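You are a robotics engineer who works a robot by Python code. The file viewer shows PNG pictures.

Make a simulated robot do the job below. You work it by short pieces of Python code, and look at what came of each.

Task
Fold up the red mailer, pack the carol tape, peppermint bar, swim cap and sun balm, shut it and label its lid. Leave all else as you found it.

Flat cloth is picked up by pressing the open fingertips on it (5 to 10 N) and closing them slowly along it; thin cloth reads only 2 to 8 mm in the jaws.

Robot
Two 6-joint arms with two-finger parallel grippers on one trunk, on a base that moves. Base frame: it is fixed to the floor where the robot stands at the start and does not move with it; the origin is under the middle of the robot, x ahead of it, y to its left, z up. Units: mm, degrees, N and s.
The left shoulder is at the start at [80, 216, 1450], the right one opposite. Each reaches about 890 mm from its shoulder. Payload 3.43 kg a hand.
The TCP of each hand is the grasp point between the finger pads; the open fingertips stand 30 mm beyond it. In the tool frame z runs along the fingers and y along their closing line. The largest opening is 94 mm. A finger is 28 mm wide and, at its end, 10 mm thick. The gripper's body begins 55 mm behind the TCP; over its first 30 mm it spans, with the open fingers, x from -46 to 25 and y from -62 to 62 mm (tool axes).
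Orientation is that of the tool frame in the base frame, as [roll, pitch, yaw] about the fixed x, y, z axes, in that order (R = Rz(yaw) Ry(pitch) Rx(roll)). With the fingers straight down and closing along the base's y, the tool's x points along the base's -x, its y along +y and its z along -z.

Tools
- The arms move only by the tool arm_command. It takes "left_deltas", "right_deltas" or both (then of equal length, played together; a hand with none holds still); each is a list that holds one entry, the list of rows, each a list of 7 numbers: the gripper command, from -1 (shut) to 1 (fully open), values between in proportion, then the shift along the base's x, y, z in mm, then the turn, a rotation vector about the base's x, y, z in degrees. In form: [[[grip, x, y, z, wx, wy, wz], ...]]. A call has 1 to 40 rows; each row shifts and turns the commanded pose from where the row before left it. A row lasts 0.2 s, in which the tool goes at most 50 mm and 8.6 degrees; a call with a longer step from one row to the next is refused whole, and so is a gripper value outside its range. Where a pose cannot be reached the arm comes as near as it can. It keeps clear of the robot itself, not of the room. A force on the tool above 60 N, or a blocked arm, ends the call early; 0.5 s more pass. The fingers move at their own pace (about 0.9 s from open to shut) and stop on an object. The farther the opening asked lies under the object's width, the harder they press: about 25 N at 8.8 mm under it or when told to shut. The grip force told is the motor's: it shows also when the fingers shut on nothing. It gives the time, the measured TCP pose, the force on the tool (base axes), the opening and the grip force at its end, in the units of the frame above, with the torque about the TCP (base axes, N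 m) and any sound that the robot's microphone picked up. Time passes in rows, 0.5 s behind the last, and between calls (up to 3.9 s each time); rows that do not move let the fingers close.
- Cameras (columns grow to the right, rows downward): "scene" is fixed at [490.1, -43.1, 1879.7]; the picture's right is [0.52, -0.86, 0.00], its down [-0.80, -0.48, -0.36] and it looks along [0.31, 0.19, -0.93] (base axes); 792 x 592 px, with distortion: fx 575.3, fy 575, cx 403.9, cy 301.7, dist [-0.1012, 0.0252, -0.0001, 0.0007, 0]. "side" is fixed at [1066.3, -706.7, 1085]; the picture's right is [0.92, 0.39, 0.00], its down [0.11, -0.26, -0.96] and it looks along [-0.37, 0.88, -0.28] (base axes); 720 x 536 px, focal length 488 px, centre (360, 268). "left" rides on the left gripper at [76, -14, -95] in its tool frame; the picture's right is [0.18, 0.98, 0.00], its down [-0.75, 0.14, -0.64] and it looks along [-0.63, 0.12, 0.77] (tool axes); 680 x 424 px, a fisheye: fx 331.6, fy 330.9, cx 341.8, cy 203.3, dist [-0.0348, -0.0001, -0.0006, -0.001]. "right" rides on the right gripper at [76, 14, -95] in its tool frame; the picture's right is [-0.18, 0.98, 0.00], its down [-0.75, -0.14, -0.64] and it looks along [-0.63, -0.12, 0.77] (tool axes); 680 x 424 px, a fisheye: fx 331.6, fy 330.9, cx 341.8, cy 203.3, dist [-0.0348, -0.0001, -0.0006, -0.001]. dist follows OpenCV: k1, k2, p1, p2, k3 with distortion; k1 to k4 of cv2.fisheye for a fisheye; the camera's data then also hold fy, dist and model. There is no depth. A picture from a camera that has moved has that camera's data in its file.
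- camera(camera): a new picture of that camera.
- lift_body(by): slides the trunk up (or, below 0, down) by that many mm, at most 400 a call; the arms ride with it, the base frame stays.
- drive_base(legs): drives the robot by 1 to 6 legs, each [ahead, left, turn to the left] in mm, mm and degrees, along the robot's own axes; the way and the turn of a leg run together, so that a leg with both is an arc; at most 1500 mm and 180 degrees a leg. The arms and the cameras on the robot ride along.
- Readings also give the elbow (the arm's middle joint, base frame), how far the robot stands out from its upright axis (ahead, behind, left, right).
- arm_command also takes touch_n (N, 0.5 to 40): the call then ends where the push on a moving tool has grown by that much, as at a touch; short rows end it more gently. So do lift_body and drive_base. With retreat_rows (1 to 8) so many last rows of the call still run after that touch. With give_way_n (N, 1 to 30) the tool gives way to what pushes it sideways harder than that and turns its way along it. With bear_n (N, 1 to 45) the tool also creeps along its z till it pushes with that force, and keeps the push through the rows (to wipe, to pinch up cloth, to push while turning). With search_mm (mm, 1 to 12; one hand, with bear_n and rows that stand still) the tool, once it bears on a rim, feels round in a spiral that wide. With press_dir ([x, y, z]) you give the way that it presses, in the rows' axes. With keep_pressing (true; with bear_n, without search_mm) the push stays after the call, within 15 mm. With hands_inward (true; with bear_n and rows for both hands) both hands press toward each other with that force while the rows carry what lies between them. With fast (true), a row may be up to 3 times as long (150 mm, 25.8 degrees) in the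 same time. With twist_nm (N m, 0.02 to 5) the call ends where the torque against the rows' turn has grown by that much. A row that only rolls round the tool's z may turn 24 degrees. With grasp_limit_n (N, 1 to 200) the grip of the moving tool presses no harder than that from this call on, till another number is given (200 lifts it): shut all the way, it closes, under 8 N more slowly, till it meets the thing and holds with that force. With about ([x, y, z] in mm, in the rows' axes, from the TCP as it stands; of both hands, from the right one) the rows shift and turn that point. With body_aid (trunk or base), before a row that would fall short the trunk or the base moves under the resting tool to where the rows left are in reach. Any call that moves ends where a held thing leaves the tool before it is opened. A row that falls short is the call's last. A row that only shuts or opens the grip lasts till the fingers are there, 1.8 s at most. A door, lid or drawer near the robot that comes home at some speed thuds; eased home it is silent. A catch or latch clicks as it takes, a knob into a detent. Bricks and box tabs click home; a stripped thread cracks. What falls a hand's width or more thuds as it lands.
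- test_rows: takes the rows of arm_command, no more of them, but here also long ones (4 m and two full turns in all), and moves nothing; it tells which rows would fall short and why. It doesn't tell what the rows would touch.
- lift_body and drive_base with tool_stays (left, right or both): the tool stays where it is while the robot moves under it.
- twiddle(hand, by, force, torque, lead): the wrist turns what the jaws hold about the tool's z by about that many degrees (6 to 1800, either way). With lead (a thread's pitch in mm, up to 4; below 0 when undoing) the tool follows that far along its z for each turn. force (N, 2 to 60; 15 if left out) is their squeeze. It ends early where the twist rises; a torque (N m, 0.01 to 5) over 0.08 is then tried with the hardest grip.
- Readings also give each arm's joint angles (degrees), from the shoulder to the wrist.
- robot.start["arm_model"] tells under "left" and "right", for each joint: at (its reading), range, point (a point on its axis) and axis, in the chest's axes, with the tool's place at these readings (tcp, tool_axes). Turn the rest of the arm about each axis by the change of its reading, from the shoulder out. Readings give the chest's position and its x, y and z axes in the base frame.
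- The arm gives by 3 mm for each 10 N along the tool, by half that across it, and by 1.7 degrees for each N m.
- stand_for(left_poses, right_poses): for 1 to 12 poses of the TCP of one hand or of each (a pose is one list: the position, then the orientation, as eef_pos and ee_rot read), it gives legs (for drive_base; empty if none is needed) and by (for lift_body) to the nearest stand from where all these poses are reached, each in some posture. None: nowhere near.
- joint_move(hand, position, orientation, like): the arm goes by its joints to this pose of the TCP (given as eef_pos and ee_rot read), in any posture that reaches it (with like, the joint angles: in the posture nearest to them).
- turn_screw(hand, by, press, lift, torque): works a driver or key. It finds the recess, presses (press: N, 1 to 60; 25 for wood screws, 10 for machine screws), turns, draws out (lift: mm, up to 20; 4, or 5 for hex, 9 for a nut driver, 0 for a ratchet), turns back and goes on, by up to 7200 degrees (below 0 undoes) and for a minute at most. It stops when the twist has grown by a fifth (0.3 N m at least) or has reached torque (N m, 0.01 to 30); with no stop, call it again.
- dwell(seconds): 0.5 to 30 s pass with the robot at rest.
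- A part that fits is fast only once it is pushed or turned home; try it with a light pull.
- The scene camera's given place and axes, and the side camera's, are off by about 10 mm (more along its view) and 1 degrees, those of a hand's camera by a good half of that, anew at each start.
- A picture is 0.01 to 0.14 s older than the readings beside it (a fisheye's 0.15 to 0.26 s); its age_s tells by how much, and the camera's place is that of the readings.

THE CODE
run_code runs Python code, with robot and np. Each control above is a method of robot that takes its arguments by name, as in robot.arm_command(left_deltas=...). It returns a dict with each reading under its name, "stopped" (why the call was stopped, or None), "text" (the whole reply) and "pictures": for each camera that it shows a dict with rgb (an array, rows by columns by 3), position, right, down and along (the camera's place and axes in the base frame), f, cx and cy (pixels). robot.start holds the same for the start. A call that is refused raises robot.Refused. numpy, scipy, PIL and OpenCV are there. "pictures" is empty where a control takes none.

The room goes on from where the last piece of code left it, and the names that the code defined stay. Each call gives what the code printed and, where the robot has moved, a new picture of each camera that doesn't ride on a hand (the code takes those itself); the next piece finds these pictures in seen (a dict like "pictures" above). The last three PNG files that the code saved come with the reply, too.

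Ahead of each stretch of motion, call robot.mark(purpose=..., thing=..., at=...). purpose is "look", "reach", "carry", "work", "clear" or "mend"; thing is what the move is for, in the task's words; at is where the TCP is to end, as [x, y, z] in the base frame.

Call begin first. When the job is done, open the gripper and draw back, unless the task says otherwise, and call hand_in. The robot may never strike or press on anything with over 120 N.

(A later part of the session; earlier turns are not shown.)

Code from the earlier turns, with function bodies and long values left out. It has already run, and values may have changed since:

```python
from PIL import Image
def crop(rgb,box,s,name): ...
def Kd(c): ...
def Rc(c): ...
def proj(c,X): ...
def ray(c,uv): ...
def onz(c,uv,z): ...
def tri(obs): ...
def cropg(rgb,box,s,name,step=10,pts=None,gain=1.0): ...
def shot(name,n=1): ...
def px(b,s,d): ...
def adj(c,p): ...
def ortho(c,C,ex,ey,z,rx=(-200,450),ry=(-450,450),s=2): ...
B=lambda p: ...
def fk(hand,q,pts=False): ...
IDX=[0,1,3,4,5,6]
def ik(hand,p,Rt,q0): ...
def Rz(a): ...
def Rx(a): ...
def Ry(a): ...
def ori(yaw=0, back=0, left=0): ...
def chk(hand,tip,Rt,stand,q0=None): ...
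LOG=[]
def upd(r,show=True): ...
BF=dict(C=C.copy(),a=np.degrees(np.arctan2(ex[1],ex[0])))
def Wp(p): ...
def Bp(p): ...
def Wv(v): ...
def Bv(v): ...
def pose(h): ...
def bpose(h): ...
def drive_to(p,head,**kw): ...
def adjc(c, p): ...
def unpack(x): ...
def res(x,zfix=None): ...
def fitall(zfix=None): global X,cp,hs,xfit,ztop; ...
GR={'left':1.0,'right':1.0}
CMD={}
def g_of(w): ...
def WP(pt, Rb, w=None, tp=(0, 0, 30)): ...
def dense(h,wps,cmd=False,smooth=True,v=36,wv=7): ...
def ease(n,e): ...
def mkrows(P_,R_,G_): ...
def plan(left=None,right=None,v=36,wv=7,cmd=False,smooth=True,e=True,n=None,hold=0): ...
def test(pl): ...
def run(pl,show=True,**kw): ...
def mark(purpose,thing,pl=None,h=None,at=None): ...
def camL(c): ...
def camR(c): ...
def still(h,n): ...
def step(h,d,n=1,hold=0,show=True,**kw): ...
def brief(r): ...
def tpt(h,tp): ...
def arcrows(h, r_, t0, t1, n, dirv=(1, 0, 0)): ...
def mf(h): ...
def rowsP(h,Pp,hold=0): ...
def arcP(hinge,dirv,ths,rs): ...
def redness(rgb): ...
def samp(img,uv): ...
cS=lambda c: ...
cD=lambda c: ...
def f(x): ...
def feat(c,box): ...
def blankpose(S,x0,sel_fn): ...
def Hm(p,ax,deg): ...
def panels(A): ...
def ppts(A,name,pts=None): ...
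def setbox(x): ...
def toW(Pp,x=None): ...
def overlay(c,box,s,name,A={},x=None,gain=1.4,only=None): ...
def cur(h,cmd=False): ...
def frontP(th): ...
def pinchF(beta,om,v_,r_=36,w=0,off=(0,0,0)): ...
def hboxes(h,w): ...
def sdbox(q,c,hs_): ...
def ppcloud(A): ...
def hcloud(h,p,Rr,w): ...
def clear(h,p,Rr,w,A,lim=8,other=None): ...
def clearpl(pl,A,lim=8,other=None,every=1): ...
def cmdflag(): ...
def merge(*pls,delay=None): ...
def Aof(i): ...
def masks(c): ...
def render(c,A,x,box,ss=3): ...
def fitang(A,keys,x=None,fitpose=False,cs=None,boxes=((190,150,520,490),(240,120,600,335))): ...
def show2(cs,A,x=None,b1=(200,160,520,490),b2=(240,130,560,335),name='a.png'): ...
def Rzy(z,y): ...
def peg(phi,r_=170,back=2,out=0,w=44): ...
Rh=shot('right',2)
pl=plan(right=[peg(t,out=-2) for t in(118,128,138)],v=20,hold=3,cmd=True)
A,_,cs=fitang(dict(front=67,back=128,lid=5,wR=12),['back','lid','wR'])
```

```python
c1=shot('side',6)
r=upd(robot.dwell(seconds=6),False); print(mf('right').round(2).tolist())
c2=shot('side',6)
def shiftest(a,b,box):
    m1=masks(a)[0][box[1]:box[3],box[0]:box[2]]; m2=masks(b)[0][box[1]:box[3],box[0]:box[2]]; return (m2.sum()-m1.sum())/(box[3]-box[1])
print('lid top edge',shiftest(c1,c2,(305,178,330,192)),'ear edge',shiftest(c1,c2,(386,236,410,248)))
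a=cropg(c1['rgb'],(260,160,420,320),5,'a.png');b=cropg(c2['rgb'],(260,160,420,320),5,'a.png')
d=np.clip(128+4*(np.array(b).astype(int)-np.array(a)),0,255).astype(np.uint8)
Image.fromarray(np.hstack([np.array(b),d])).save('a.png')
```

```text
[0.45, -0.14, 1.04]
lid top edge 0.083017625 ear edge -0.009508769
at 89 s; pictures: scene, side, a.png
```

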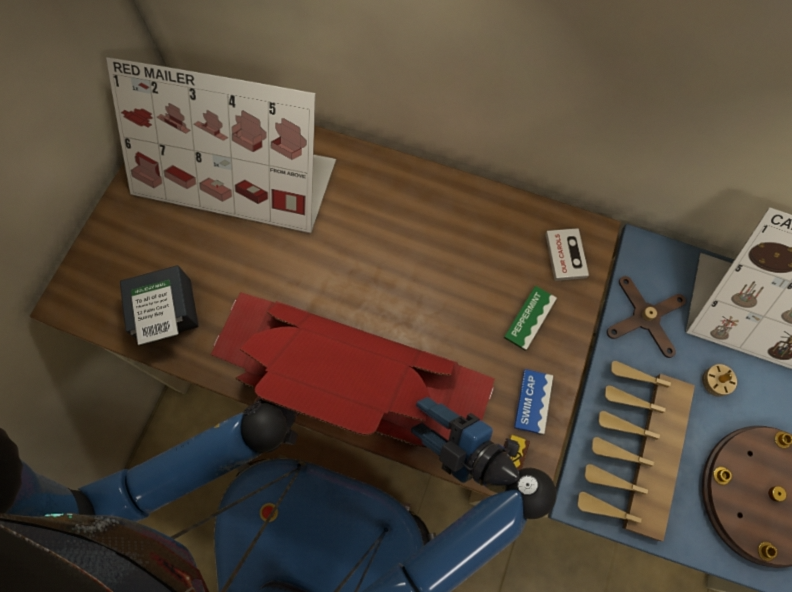

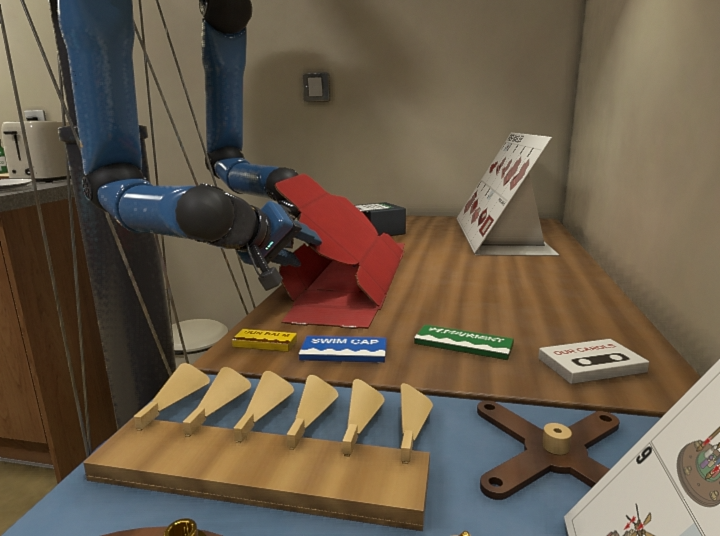

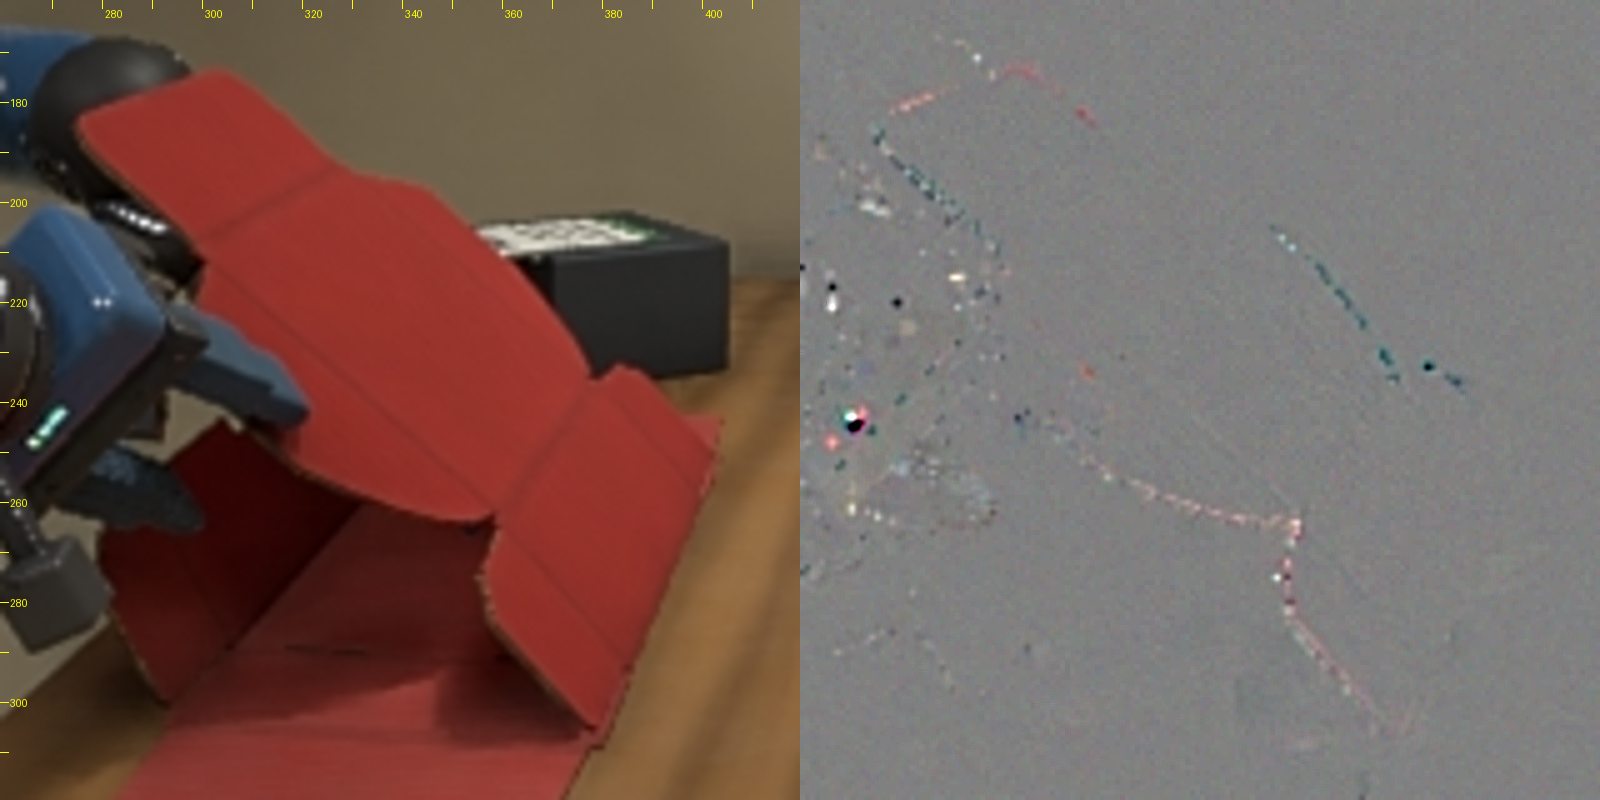

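```python
r=upd(robot.dwell(seconds=12),False); print(mf('right').round(2).tolist())
c3=shot('side',6)
print('lid top edge',shiftest(c2,c3,(305,178,330,192)),'ear edge',shiftest(c2,c3,(386,236,410,248)))
a=cropg(c2['rgb'],(260,160,420,320),5,'a.png');b=cropg(c3['rgb'],(260,160,420,320),5,'a.png')
d=np.clip(128+4*(np.array(b).astype(int)-np.array(a)),0,255).astype(np.uint8)
Image.fromarray(d).save('a.png')
```

```text
[0.21, -0.1, 1.21]
lid top edge 0.072599135 ear edge -0.065333046
at 101 s; pictures: scene, side, a.png
```

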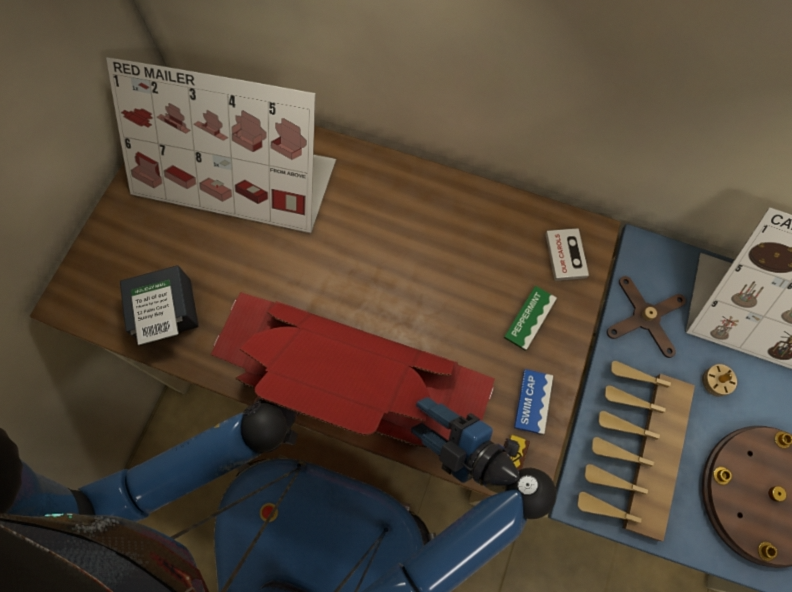

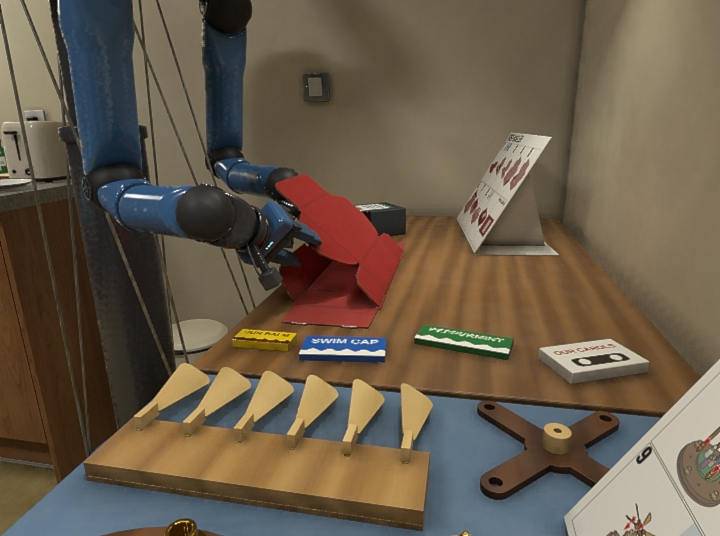

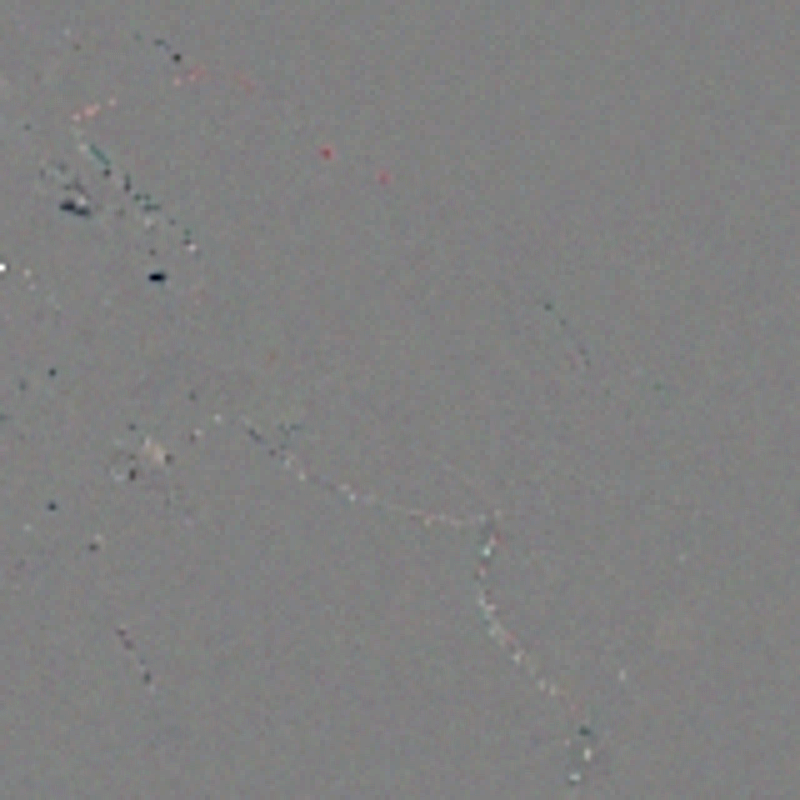

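```python
pl=plan(right=[peg(t,out=-2) for t in(126,112,98,84,72,63)],v=30,wv=8,cmd=True)
mark('clear','red mailer back wall',pl); run(pl)
A,_,cs=fitang(dict(front=67,back=63,lid=0,wR=3),['front','back','lid','wR']); show2(cs,A,b2=(240,100,520,335))
Rh=shot('right',2); overlay(camR(Rh),(60,0,620,300),2.5,'b.png',A=A)
```

```text
t 103.2 stopped: None
  left tip [-3.5 68.1 12.8] z [0.723, -0.005, -0.691] F [ 1.1  1.  24.4] T [0.11, -0.26, -0.01] w 39.5 0.0 q [-42. -21. 111. -35. -58.  52.]
  right tip [ 144.6 -142.5  149.6] z [0.304, 0.853, -0.423] F [-0.3 -0.1  0.1] T [0.05, -0.02, -0.01] w 43.6 0.0 q [ 17.  13.  90.  65. -93. -59.]
{'front': 65.3, 'back': 70.0, 'lid': 1.8, 'wR': 2.6} [-47.5, 8.5, 0.6]
at 103 s; pictures: scene, side, a.png, b.png
```

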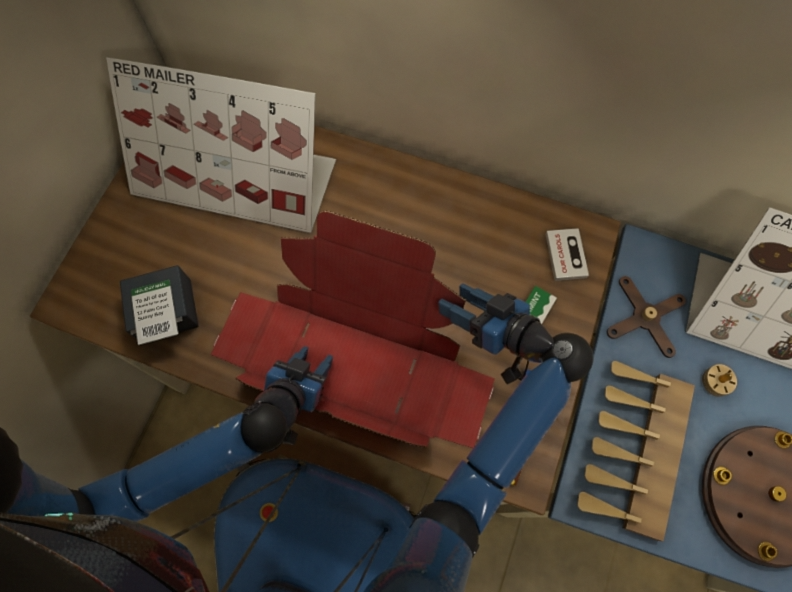

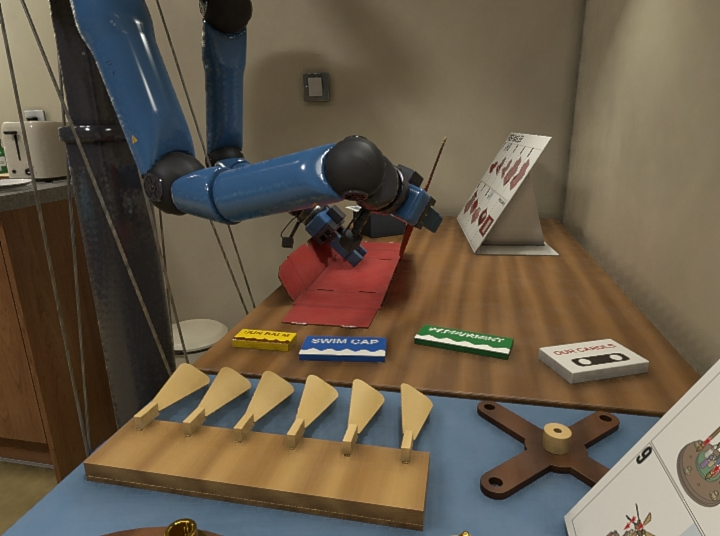

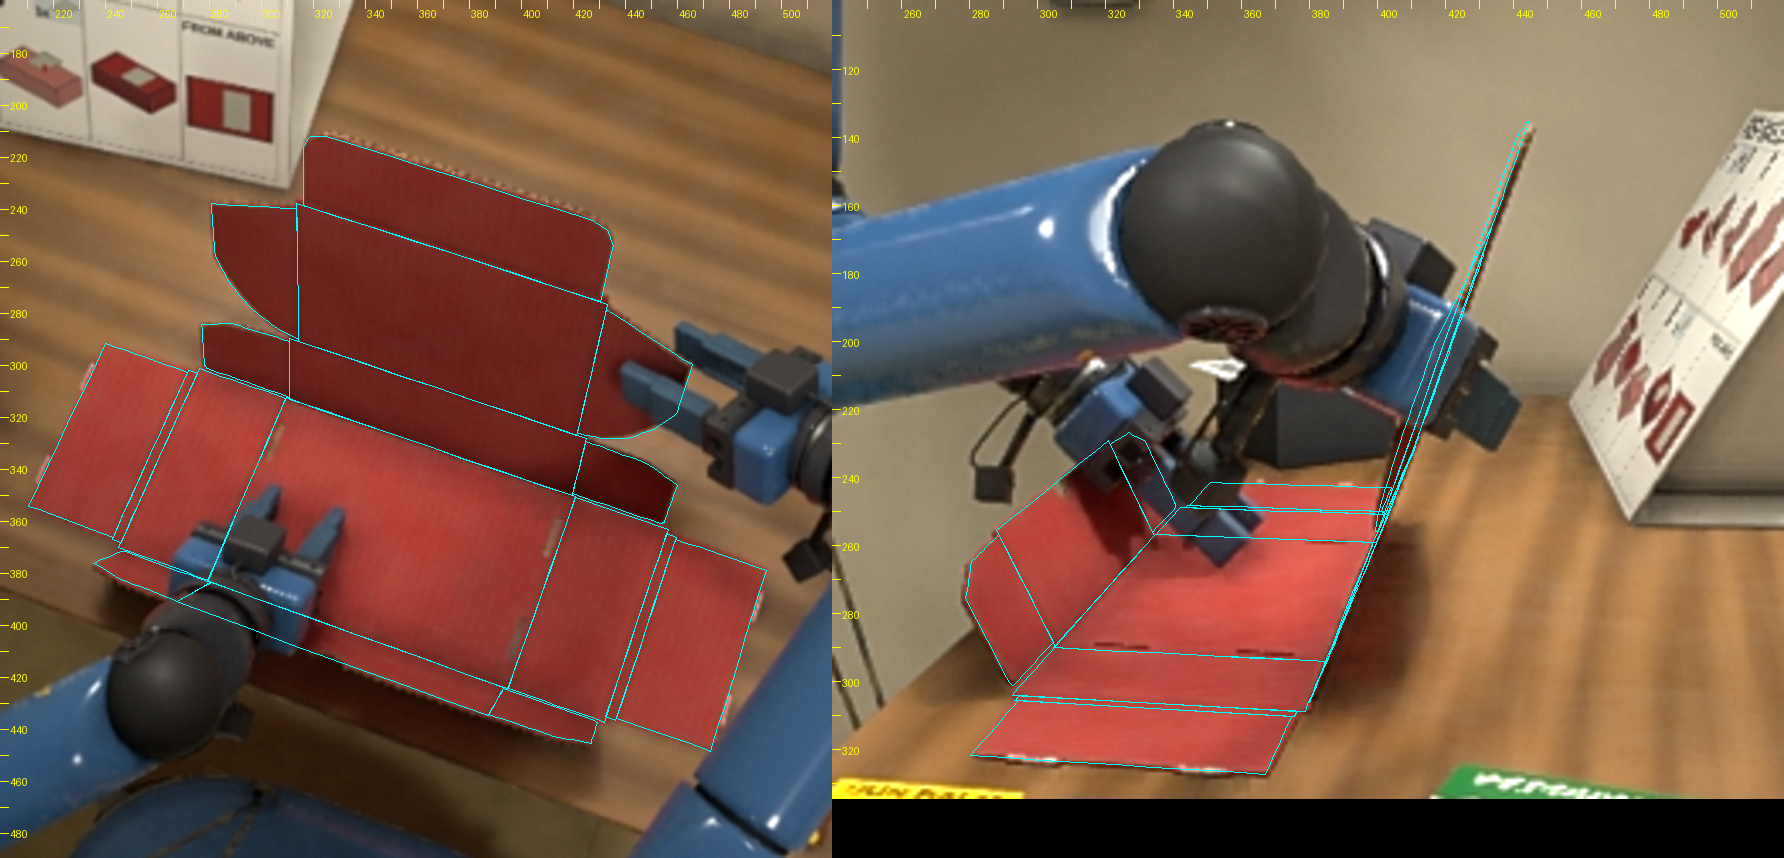

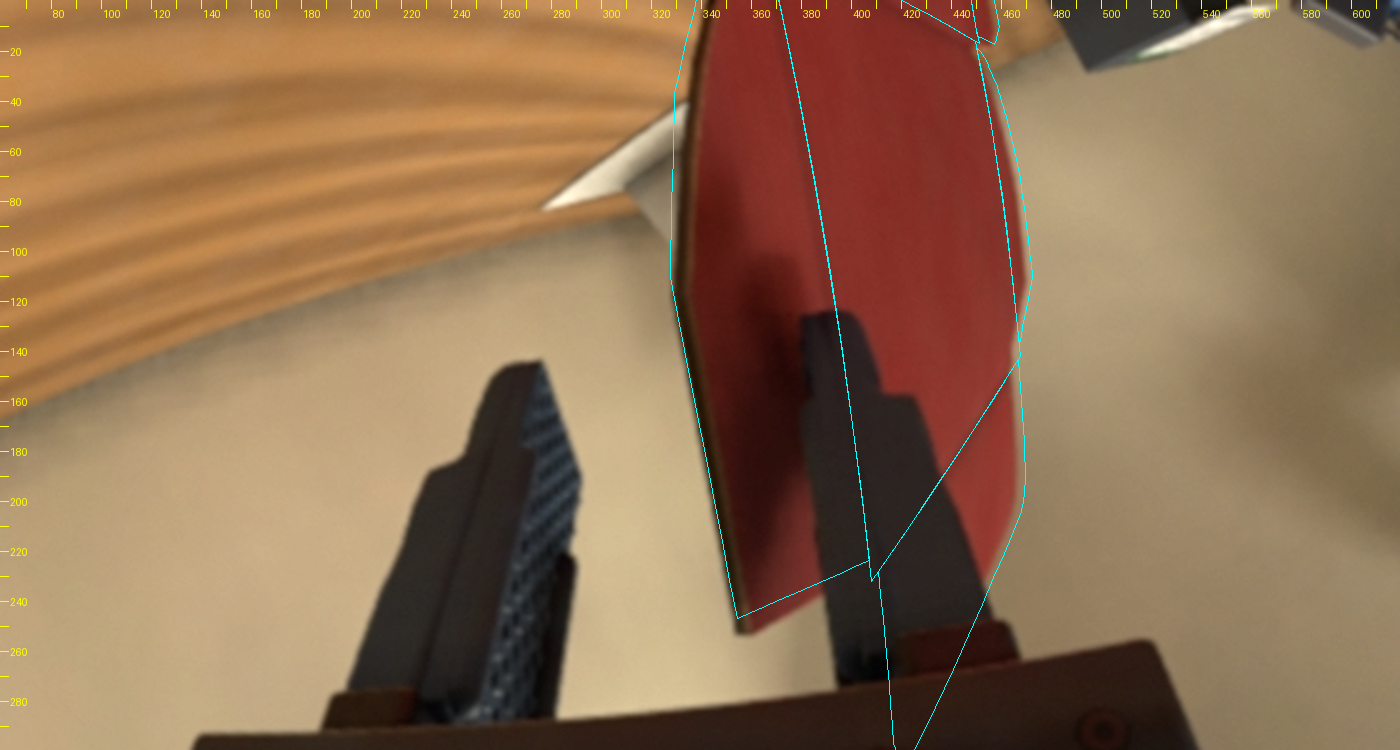

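```python
def pnormal(A,name):   # normal of the panel's inside face
    return (panels(A)[name][0][:3,:3]@[0,0,1.])
def touchpose(h,A,name,uv,Rb,w=5,gap=0,side=-1,tp=(0,0,24)):
    c=ppts(A,name,[uv])[0]; n=side*pnormal(A,name); Q=ppcloud(A)[name]; HB=hboxes(h,w)
    for d in np.arange(45,-5,-.5):
        p=c+d*n-Rb@np.array(tp,float); q=(Q-p)@Rb
        if min(sdbox(q,*b).min() for k,b in HB.items() if k[:3] in('tip','fin'))-1.3<=gap: break
    return (p,Rb,w if w>5 else 0)
RE=ori(0,0,-48)
def earpath(h,name,wall,wa,Rb,psis,A0,s_=50,h_=36):
    sg=1 if name[-1]=='L' else -1; fb=1 if wall=='back' else -1; out=[]
    for psi,dw,gap in psis:
        A_={**A0,wall:wa+dw,name:psi}; p=touchpose(h,A_,name,(fb*(78+h_),sg*(115.5+s_)),Rb,gap=gap); out.append((p,A_))
    return out
A=dict(front=65,back=71,lid=1)
EB=earpath('right','eBR','back',71,RE,[(0,0,9),(8,8,0),(30,14,0),(55,9,0),(80,2,0),(100,-2,0),(118,-4,0)],A)
A2={**A,'eBR':58}
EF=earpath('right','eFR','front',65,RE,[(0,0,9),(8,8,0),(30,14,0),(55,9,0),(80,2,0),(100,-2,0),(118,-4,0)],A2)
for p,A_ in EB+EF:
    q,e,el=chk('right',p[0]+30*RE[:,2],RE,(-422,-5,1340))
    print((p[0]+30*RE[:,2]).round(0),clear('right',p[0],RE,5,A_,10,('left',*bpose('left'),40)),q[IDX].round(0),round(e))
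print(clear('left',*bpose('left'),40,{**A,'front':79},10))
```

```text
[ 120. -161.   22.] [(9, 'fing+', 'eBR')] [ 14.  21.  66.  47. -98. -12.] 0
[  95. -163.   32.] [(0, 'fing+', 'eBR')] [  15.   16.   75.   47. -102.  -10.] 0
[  72. -164.   36.] [(0, 'tip+', 'eBR')] [  16.   12.   81.   47. -104.   -9.] 0
[  53. -154.   40.] [(0, 'tip+', 'eBR')] [  15.    8.   86.   48. -105.   -7.] 0
[  43. -135.   47.] [(0, 'tip+', 'eBR')] [  13.    6.   91.   48. -104.   -4.] 0
[  41. -118.   51.] [(0, 'tip+', 'eBR')] [  11.    5.   92.   49. -103.   -1.] 0
[  43. -103.   52.] [(0, 'tip+', 'eBR')] [   8.    5.   93.   49. -102.    0.] 0
[-126. -161.   16.] [(7, 'tip-', 'table'), (9, 'fing+', 'eFR')] [  28.  -17.  109.   45. -111.  -19.] 0
[-101. -164.   29.] [(0, 'fing+', 'eFR')] [  26.  -14.  108.   46. -112.  -15.] 0
[ -76. -164.   36.] [(0, 'tip+', 'eFR')] [  24.  -10.  106.   47. -112.  -12.] 0
[ -58. -155.   42.] [(0, 'tip+', 'eFR')] [  21.   -8.  105.   48. -110.   -9.] 0
[ -48. -135.   50.] [(0, 'tip+', 'eFR')] [  17.   -8.  106.   49. -108.   -5.] 0
[ -47. -117.   54.] [(0, 'tip+', 'eFR')] [  14.   -8.  108.   49. -106.   -2.] 0
[ -49. -102.   55.] [(0, 'tip+', 'eFR')] [  11.   -9.  109.   49. -104.   -0.] 0
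[(-9, 'body', 'front'), (-4, 'body', 'eFL'), (1, 'tip+', 'base'), (3, 'tip+', 'table')]
at 103 s; pictures: none, as the robot has not moved
```

```python
EB=earpath('right','eBR','back',71,RE,[(0,0,10),(8,8,0),(30,14,0),(55,9,0),(80,2,0),(100,-2,0),(120,-4,0)],A,s_=52,h_=42)
p0,R0_=cur('right',True)
pl=plan(right=[(p0-48*R0_[:,2]+(0,0,-8),R0_,40),WP((130,-205,75),RE,0),EB[0][0]],cmd=True,wv=8)
clearpl(pl,A,lim=6); mark('reach','red mailer back right ear',pl); run(pl,show=False)
pl=plan(right=[e[0] for e in EB[1:]],cmd=True,v=18,hold=5); mark('work','red mailer back right ear',pl); run(pl); print(mf('right'))
A_,_,cs=fitang({**A,'eBR':118,'back':68},['back','eBR']); show2(cs,A_,b1=(300,250,520,470),b2=(240,150,480,335))
Rh=shot('right',2); overlay(camR(Rh),(60,0,620,300),2.5,'b.png',A=A_)
```

```text
right 0 [ 144. -143.  149.] [(0, 'tip+', 'wR')]
t 109.2 stopped: None
  left tip [-3.5 68.3 12.8] z [0.723, -0.005, -0.691] F [-0.1  1.1 24.8] T [0.12, -0.3, 0.03] w 39.5 0.0 q [-42. -21. 111. -35. -58.  52.]
  right tip [ 44.4 -99.2  58.5] z [0.001, 0.745, -0.667] F [-0.3 -0.6  1.1] T [0.0, 0.0, -0.01] w 0.0 19.2 q [   9.    6.   93.   49. -102.    0.]
[ 0.3 -1.4  0.2]
{'back': 78.0, 'eBR': 136.4} [-47.5, 8.5, 0.6]
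at 109 s; pictures: scene, side, a.png, b.png
```

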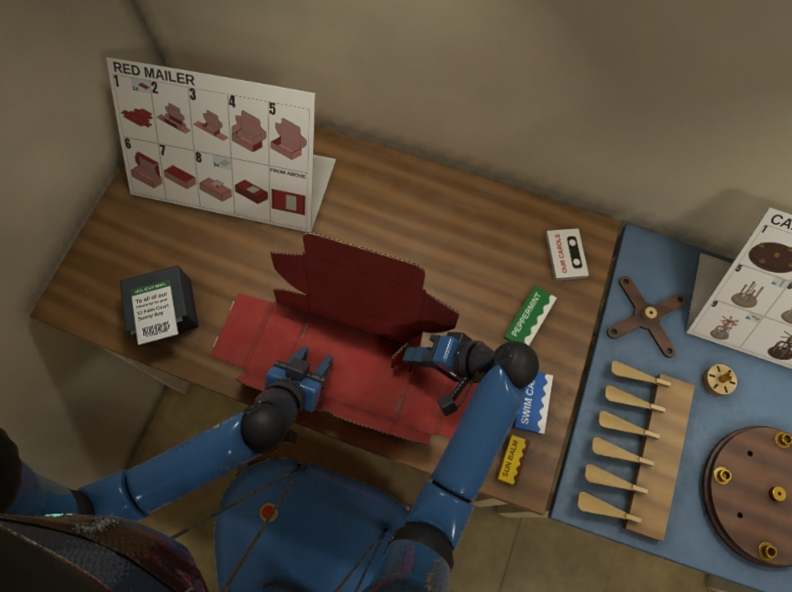

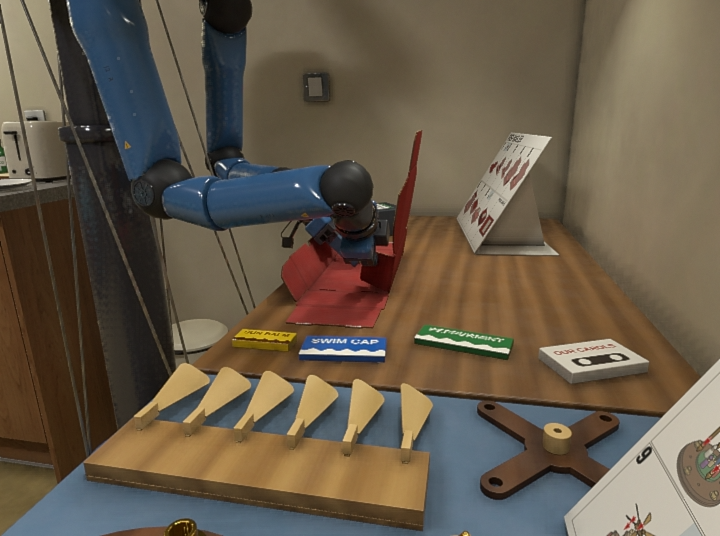

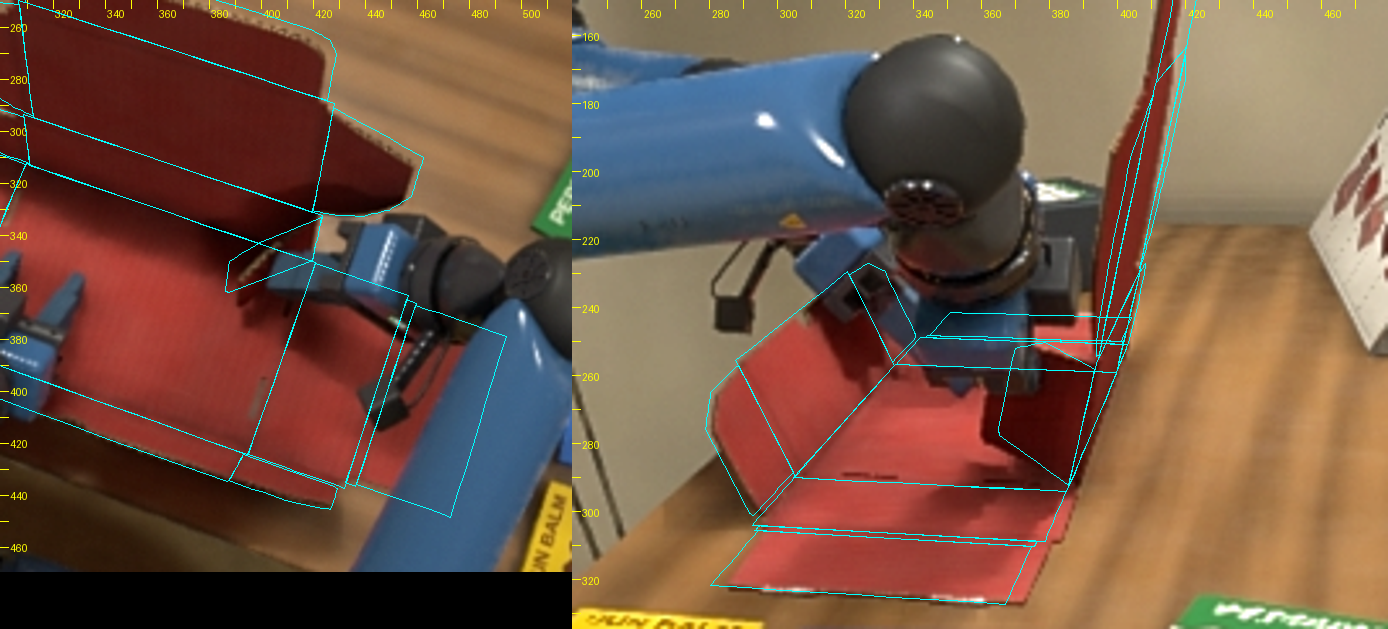

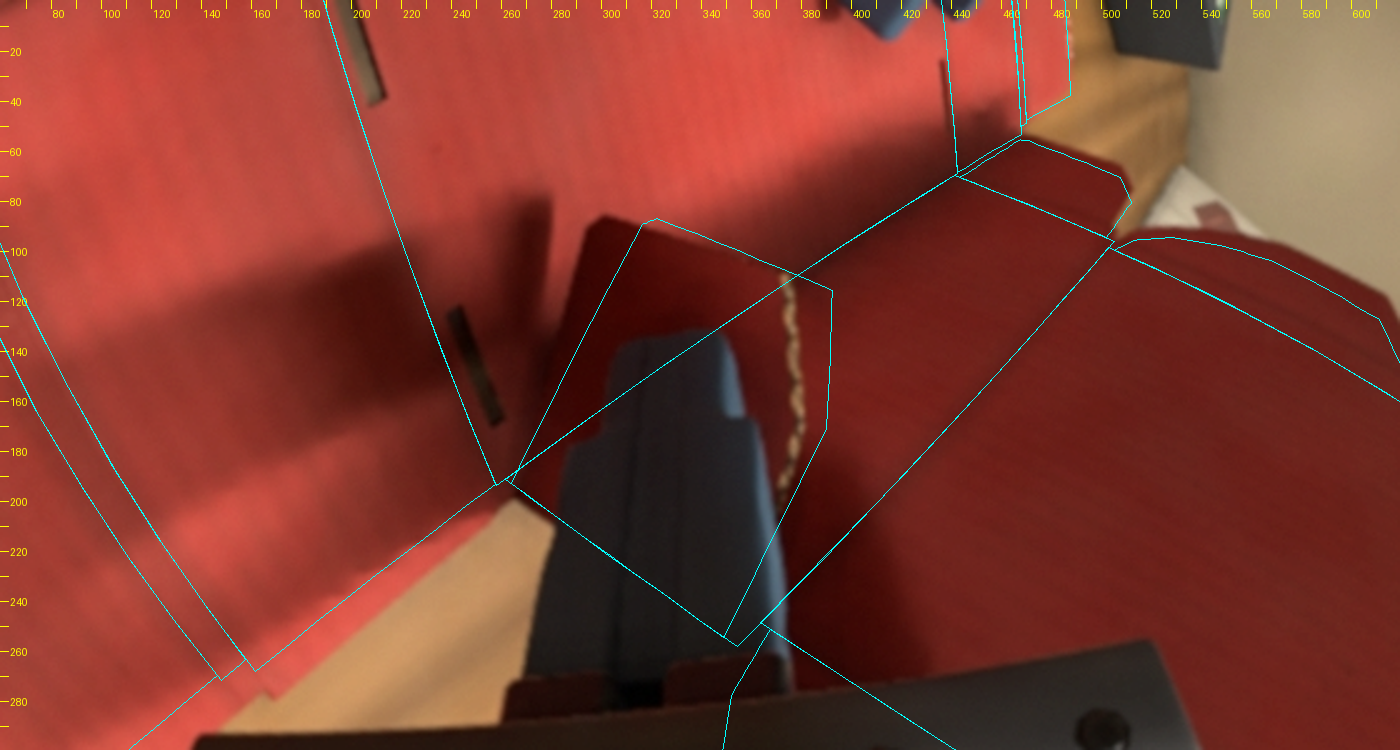

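```python
A_,xb,cs=fitang({**A,'eBR':122,'back':80},['back','front'],fitpose=True,cs=cs); setbox(xb)
A=dict(front=65,back=72,lid=1,eBR=62)
RE2=Rz(-8)@RE
EF=earpath('right','eFR','front',65,RE2,[(0,0,10),(8,4,0),(30,4,0),(55,4,0),(80,4,0),(100,4,0),(120,4,0)],A,s_=52,h_=42)
pl=plan(right=[WP((42,-135,55),RE),WP((30,-185,50),RE),WP((-50,-214,45),RE2),WP((-118,-212,40),RE2),WP((-128,-185,32),RE2),EF[0][0]],cmd=True,v=30)
clearpl(pl,A,lim=6); test(pl); mark('reach','red mailer front right ear',pl); run(pl,show=False)
pl=plan(right=[e[0] for e in EF[1:]],cmd=True,v=18,hold=5); mark('work','red mailer front right ear',pl); run(pl); print(mf('right'))
A_,xb,cs=fitang({**A,'eFR':120,'front':69},['back','eBR'],fitpose=True); show2(cs,A_,xb,b1=(300,250,520,470),b2=(240,150,480,335))
Rh=shot('right',2); overlay(camR(Rh),(60,0,620,300),2.5,'b.png',A=A_,x=xb)
```

```text
{'back': 80.9, 'front': 65.7} [-45.8, 10.4, 1.7]
right 0 [  41. -102.   58.] [(-5, 'fing-', 'eBR')]
right 1 [  42. -115.   57.] [(-10, 'fing-', 'eBR')]
right 2 [  42. -143.   54.] [(-5, 'tip+', 'eBR')]
{'right': 12} right hand would fall short: row 8, 9 (row 8: joint 5 at its end (1 is at the shoulder); short by 12.0 mm and 0.0 degrees; the last pose is in reach with the trunk moved by 100.0 mm; with body_aid the robot looks for a place from which the rows are in reach)
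t 114.3 stopped: None
  left tip [-3.9 66.3 12.8] z [0.723, -0.019, -0.691] F [-0.1  0.4 24.4] T [0.11, -0.29, 0.0] w 39.6 0.0 q [-42. -21. 111. -35. -58.  52.]
  right tip [   2.8 -148.2   77.3] z [0.106, 0.737, -0.668] F [ 0.4  0.1 -0.2] T [-0.01, -0.01, 0.01] w 0.0 19.0 q [  18.   -2.  104.   50. -107.    2.]
[-0.2 -0.1 -0.1]
{'back': 72.2, 'eBR': 67.0} [-47.5, 9.5, 1.8]
at 114 s; pictures: scene, side, a.png, b.png
```

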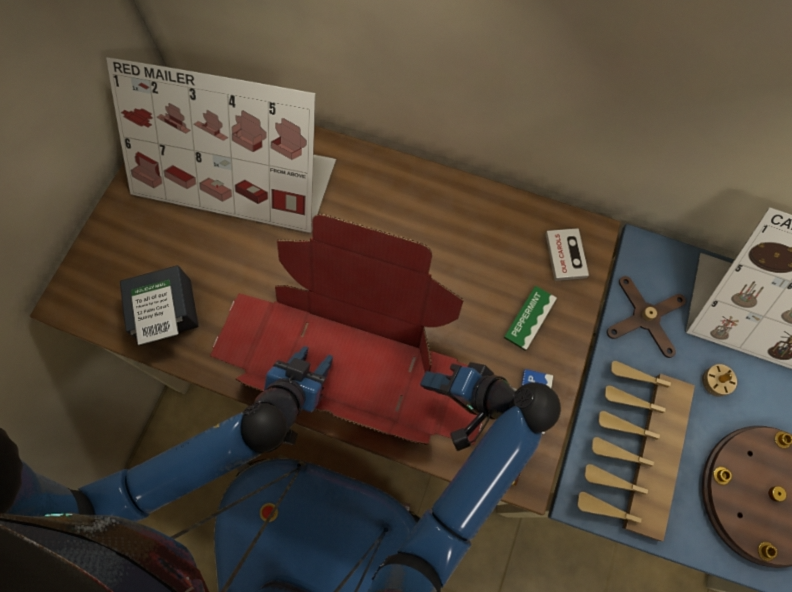

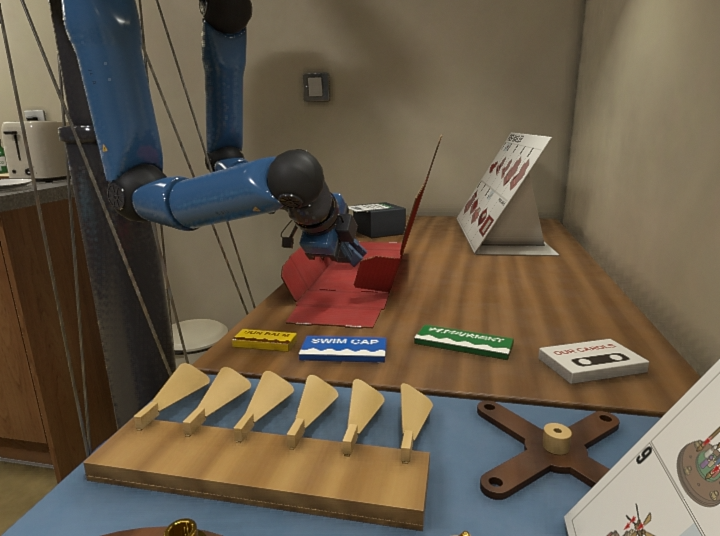

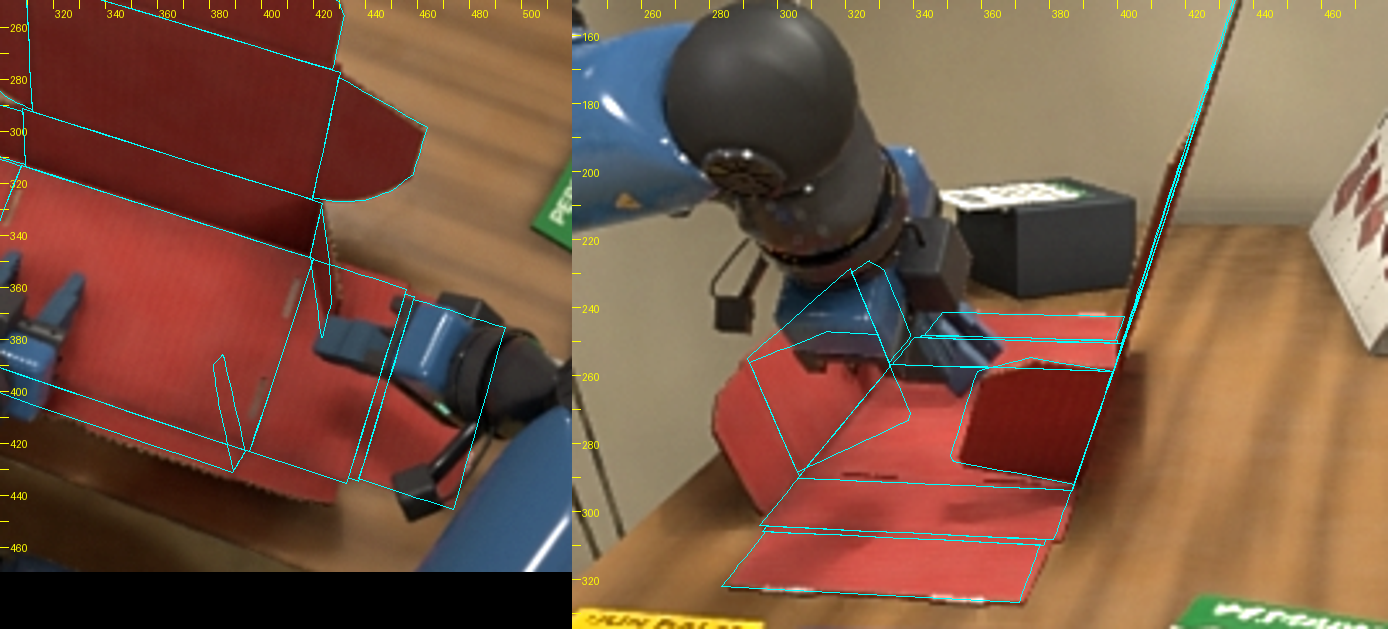

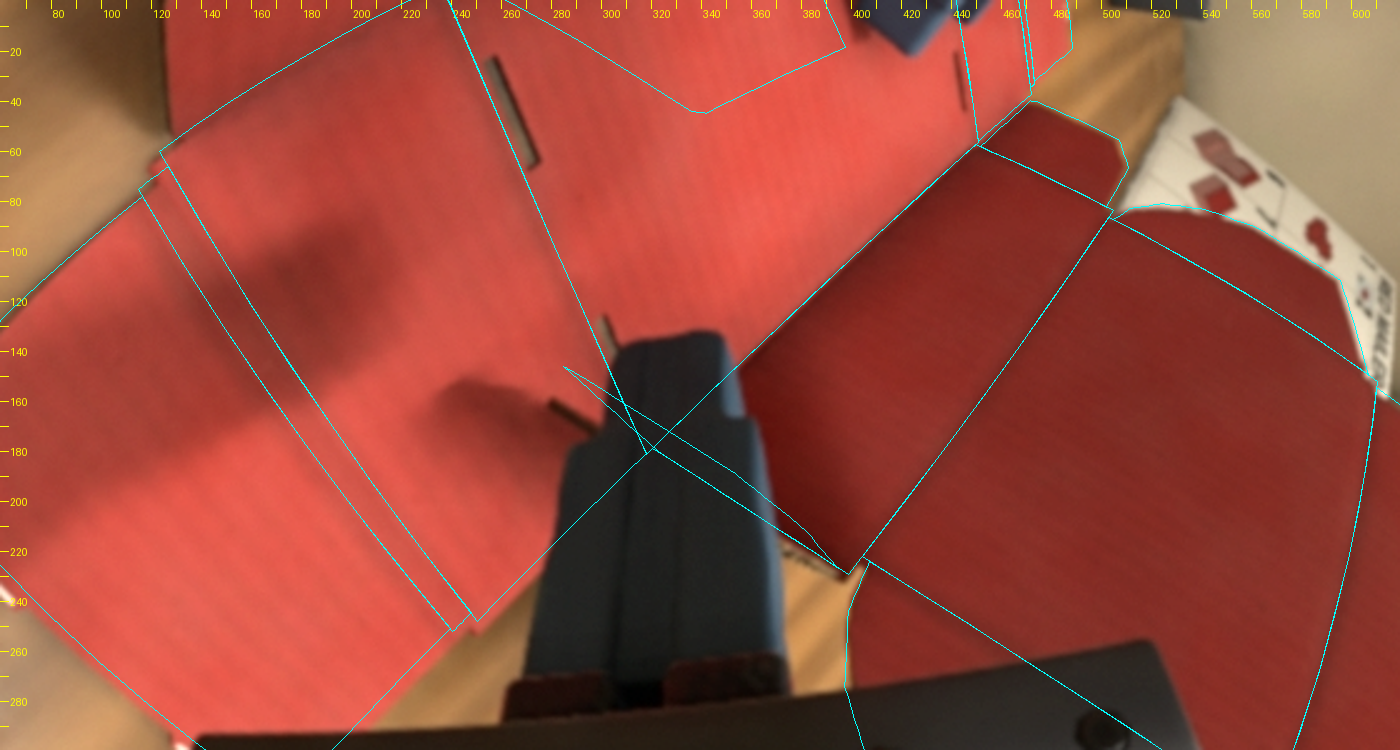

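```python
print(LOG[-2]['stopped'],[l for l in LOG[-2]['text'].split('\n') if not l.startswith(('left_','chest'))])
def test(pl):
    r=robot.test_rows(**{h+'_deltas':[rw[:40]] for h,rw in pl['rows'].items()})
    if 'every row is in reach' not in r['text']: raise RuntimeError(r['text'])
def run(pl,show=True,ok=False,chk_=True,**kw):
    if chk_: test(pl)
    n=len(next(iter(pl['rows'].values())))
    for i in range(0,n,40):
        r=robot.arm_command(**{h+'_deltas':[rw[i:i+40]] for h,rw in pl['rows'].items()},**kw); upd(r,show)
        if r['stopped']: break
    bad=None
    for h,(P_,R_,G_) in pl['sm'].items():
        GR[h]=float(G_[-1]); err=np.linalg.norm(bpose(h)[0]-P_[-1])
        if r['stopped'] or 'bear_n' in kw or 'give_way_n' in kw: CMD.pop(h,None)
        elif err>14: CMD.pop(h,None); bad=(h,err)
        else: CMD[h]=(Wp(P_[-1]),Rz(BF['a'])@R_[-1])
    if (r['stopped'] or bad) and not ok and 'touch_n' not in kw: raise RuntimeError(str((r['stopped'],bad)))
    return r
CMD.clear(); setbox(xb); A=dict(front=66,back=72,lid=1,eBR=66)
for yw,ln in((-8,-48),(-20,-48),(-25,-55),(-30,-50)):
    Rb=Rz(yw)@ori(0,0,ln); print(yw,ln,[chk('right',t,Rb,(-422,-5,1340))[0][5].round(0) for t in((-50,-214,45),(-118,-212,35),(-126,-165,22),(-76,-164,40))])
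```

```text
None ['t: 111.3', 'right_eef_pos: [648.0, -70.7, 841.5]', 'right_ee_rot: [132.0, 0.3, -174.8]', 'right_ft_force: [-0.2, 0.9, -0.6]', 'right_wrist_torque: [-0.03, -0.01, 0.02]', 'right_grip_width: 0.0', 'right_grip_force: 19.2', 'right_joint angles: [34.7, -8.9, 0.0, 105.7, 46.6, -115.0, -14.4]', 'right_elbow: [369.0, -99.4, 978.0]', 'right hand out of reach, approached as far as the arm can: row 8 (row 8: joint 5 at its end (1 is at the shoulder); short by 12.0 mm and 0.0 degrees)', "right joints allow a turn about the tool's z of: [180.0, -150.0]", 'trunk travel left (down, up): [-672.0, 168.0]', 'robot x, y, heading: [263.7, 86.6, 11.9]', 'stands out: [425.0, 381.0, 360.0, 449.0]']
-8 -48 [np.float64(-113.0), np.float64(-115.0), np.float64(-108.0), np.float64(-107.0)]
-20 -48 [np.float64(-105.0), np.float64(-110.0), np.float64(-101.0), np.float64(-99.0)]
-25 -55 [np.float64(-103.0), np.float64(-109.0), np.float64(-100.0), np.float64(-96.0)]
-30 -50 [np.float64(-98.0), np.float64(-104.0), np.float64(-94.0), np.float64(-91.0)]
at 114 s; pictures: none, as the robot has not moved
```

```python
RE2=Rz(-18)@RE
EF=earpath('right','eFR','front',66,RE2,[(0,0,10),(8,3,0),(30,3,0),(55,3,0),(80,3,0),(100,3,0),(120,3,0)],A,s_=52,h_=42)
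pl=plan(right=[WP((-55,-204,60),RE2),WP((-118,-208,40),RE2),WP((-130,-184,28),RE2),EF[0][0]],v=30)
clearpl(pl,A,lim=6); mark('mend','red mailer front right ear',pl); run(pl,show=False)
pl=plan(right=[e[0] for e in EF[1:]],cmd=True,v=18,hold=5); mark('work','red mailer front right ear',pl); run(pl); print(mf('right'))
A_,xb,cs=fitang({**A,'eFR':120,'front':69},['back','eBR'],fitpose=True); show2(cs,A_,xb,b1=(300,250,520,470),b2=(240,150,480,335))
Rh=shot('right',2); overlay(camR(Rh),(60,0,620,300),2.5,'b.png',A=A_,x=xb)
```

```text
Traceback (most recent call last):
  File "code56", line 5, in <module>
    clearpl(pl,A,lim=6); mark('mend','red mailer front right ear',pl); run(pl,show=False)
                                                                       ~~~^^^^^^^^^^^^^^^
  File "code55", line 7, in run
    if chk_: test(pl)
             ~~~~^^^^
  File "code55", line 5, in test
    if 'every row is in reach' not in r['text']: raise RuntimeError(r['text'])
                                                 ^^^^^^^^^^^^^^^^^^^^^^^^^^^^^
RuntimeError: right hand would fall short: row 6, 7, 8 (row 6: the arm would meet the robot's body; short by 25.0 mm and 0.0 degrees; the last pose is in reach with the trunk moved by 150.0 mm; with body_aid the robot looks for a place from which the rows are in reach)
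at 114 s; pictures: scene, side
```

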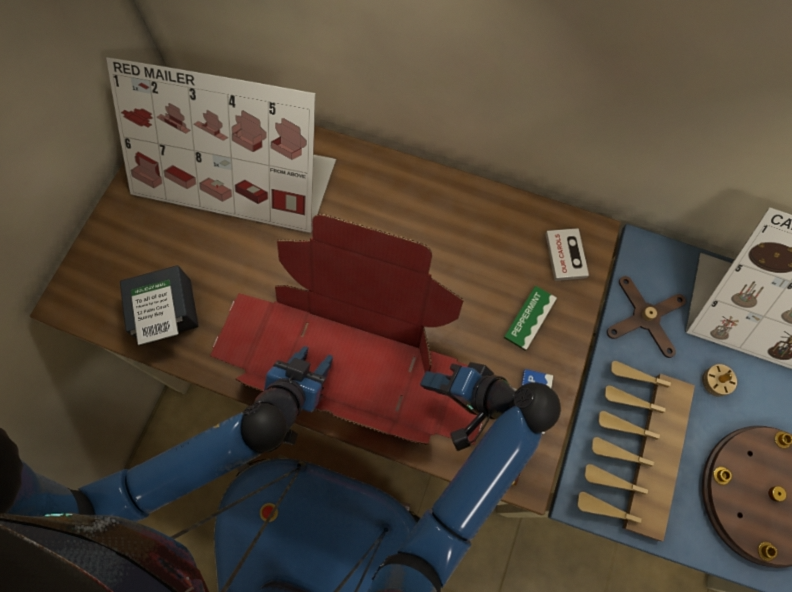

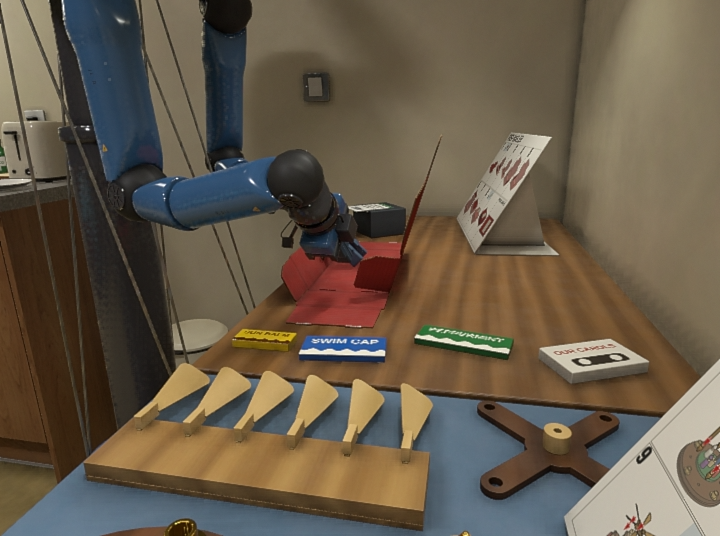

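```python
def ok(pl):
    try: test(pl); return True
    except RuntimeError as e: print('   ',str(e)[:150]); return False
for yw,ln in((-10,-35),(-15,-30),(-15,-22)):
    RE2=Rz(yw)@ori(0,0,ln)
    EF=earpath('right','eFR','front',66,RE2,[(0,0,8),(8,3,0),(30,3,0),(55,3,0),(80,3,0),(100,3,0),(120,3,0)],A,s_=52,h_=42)
    appr=[WP((-70,-172,84),RE2),WP((-122,-176,74),RE2),WP((-128,-170,48),RE2),EF[0][0]]
    pl=plan(right=appr+[e[0] for e in EF[1:]],v=30); print(yw,ln,ok(pl)); clearpl(plan(right=appr,v=30),A,lim=5)
    print([(e[0][0]+30*RE2[:,2]).round(0).tolist() for e in EF])
```

```text
-10 -35 True
[[-125.0, -164.0, 22.0], [-106.0, -167.0, 31.0], [-83.0, -167.0, 40.0], [-62.0, -157.0, 49.0], [-46.0, -136.0, 55.0], [-41.0, -120.0, 57.0], [-40.0, -103.0, 57.0]]
-15 -30 True
[[-125.0, -165.0, 22.0], [-107.0, -167.0, 31.0], [-83.0, -168.0, 40.0], [-61.0, -157.0, 49.0], [-46.0, -137.0, 54.0], [-41.0, -122.0, 56.0], [-40.0, -103.0, 57.0]]
-15 -22 True
[[-126.0, -165.0, 21.0], [-109.0, -168.0, 30.0], [-87.0, -170.0, 38.0], [-61.0, -157.0, 48.0], [-46.0, -138.0, 54.0], [-41.0, -122.0, 56.0], [-41.0, -104.0, 56.0]]
at 114 s; pictures: scene, side
```

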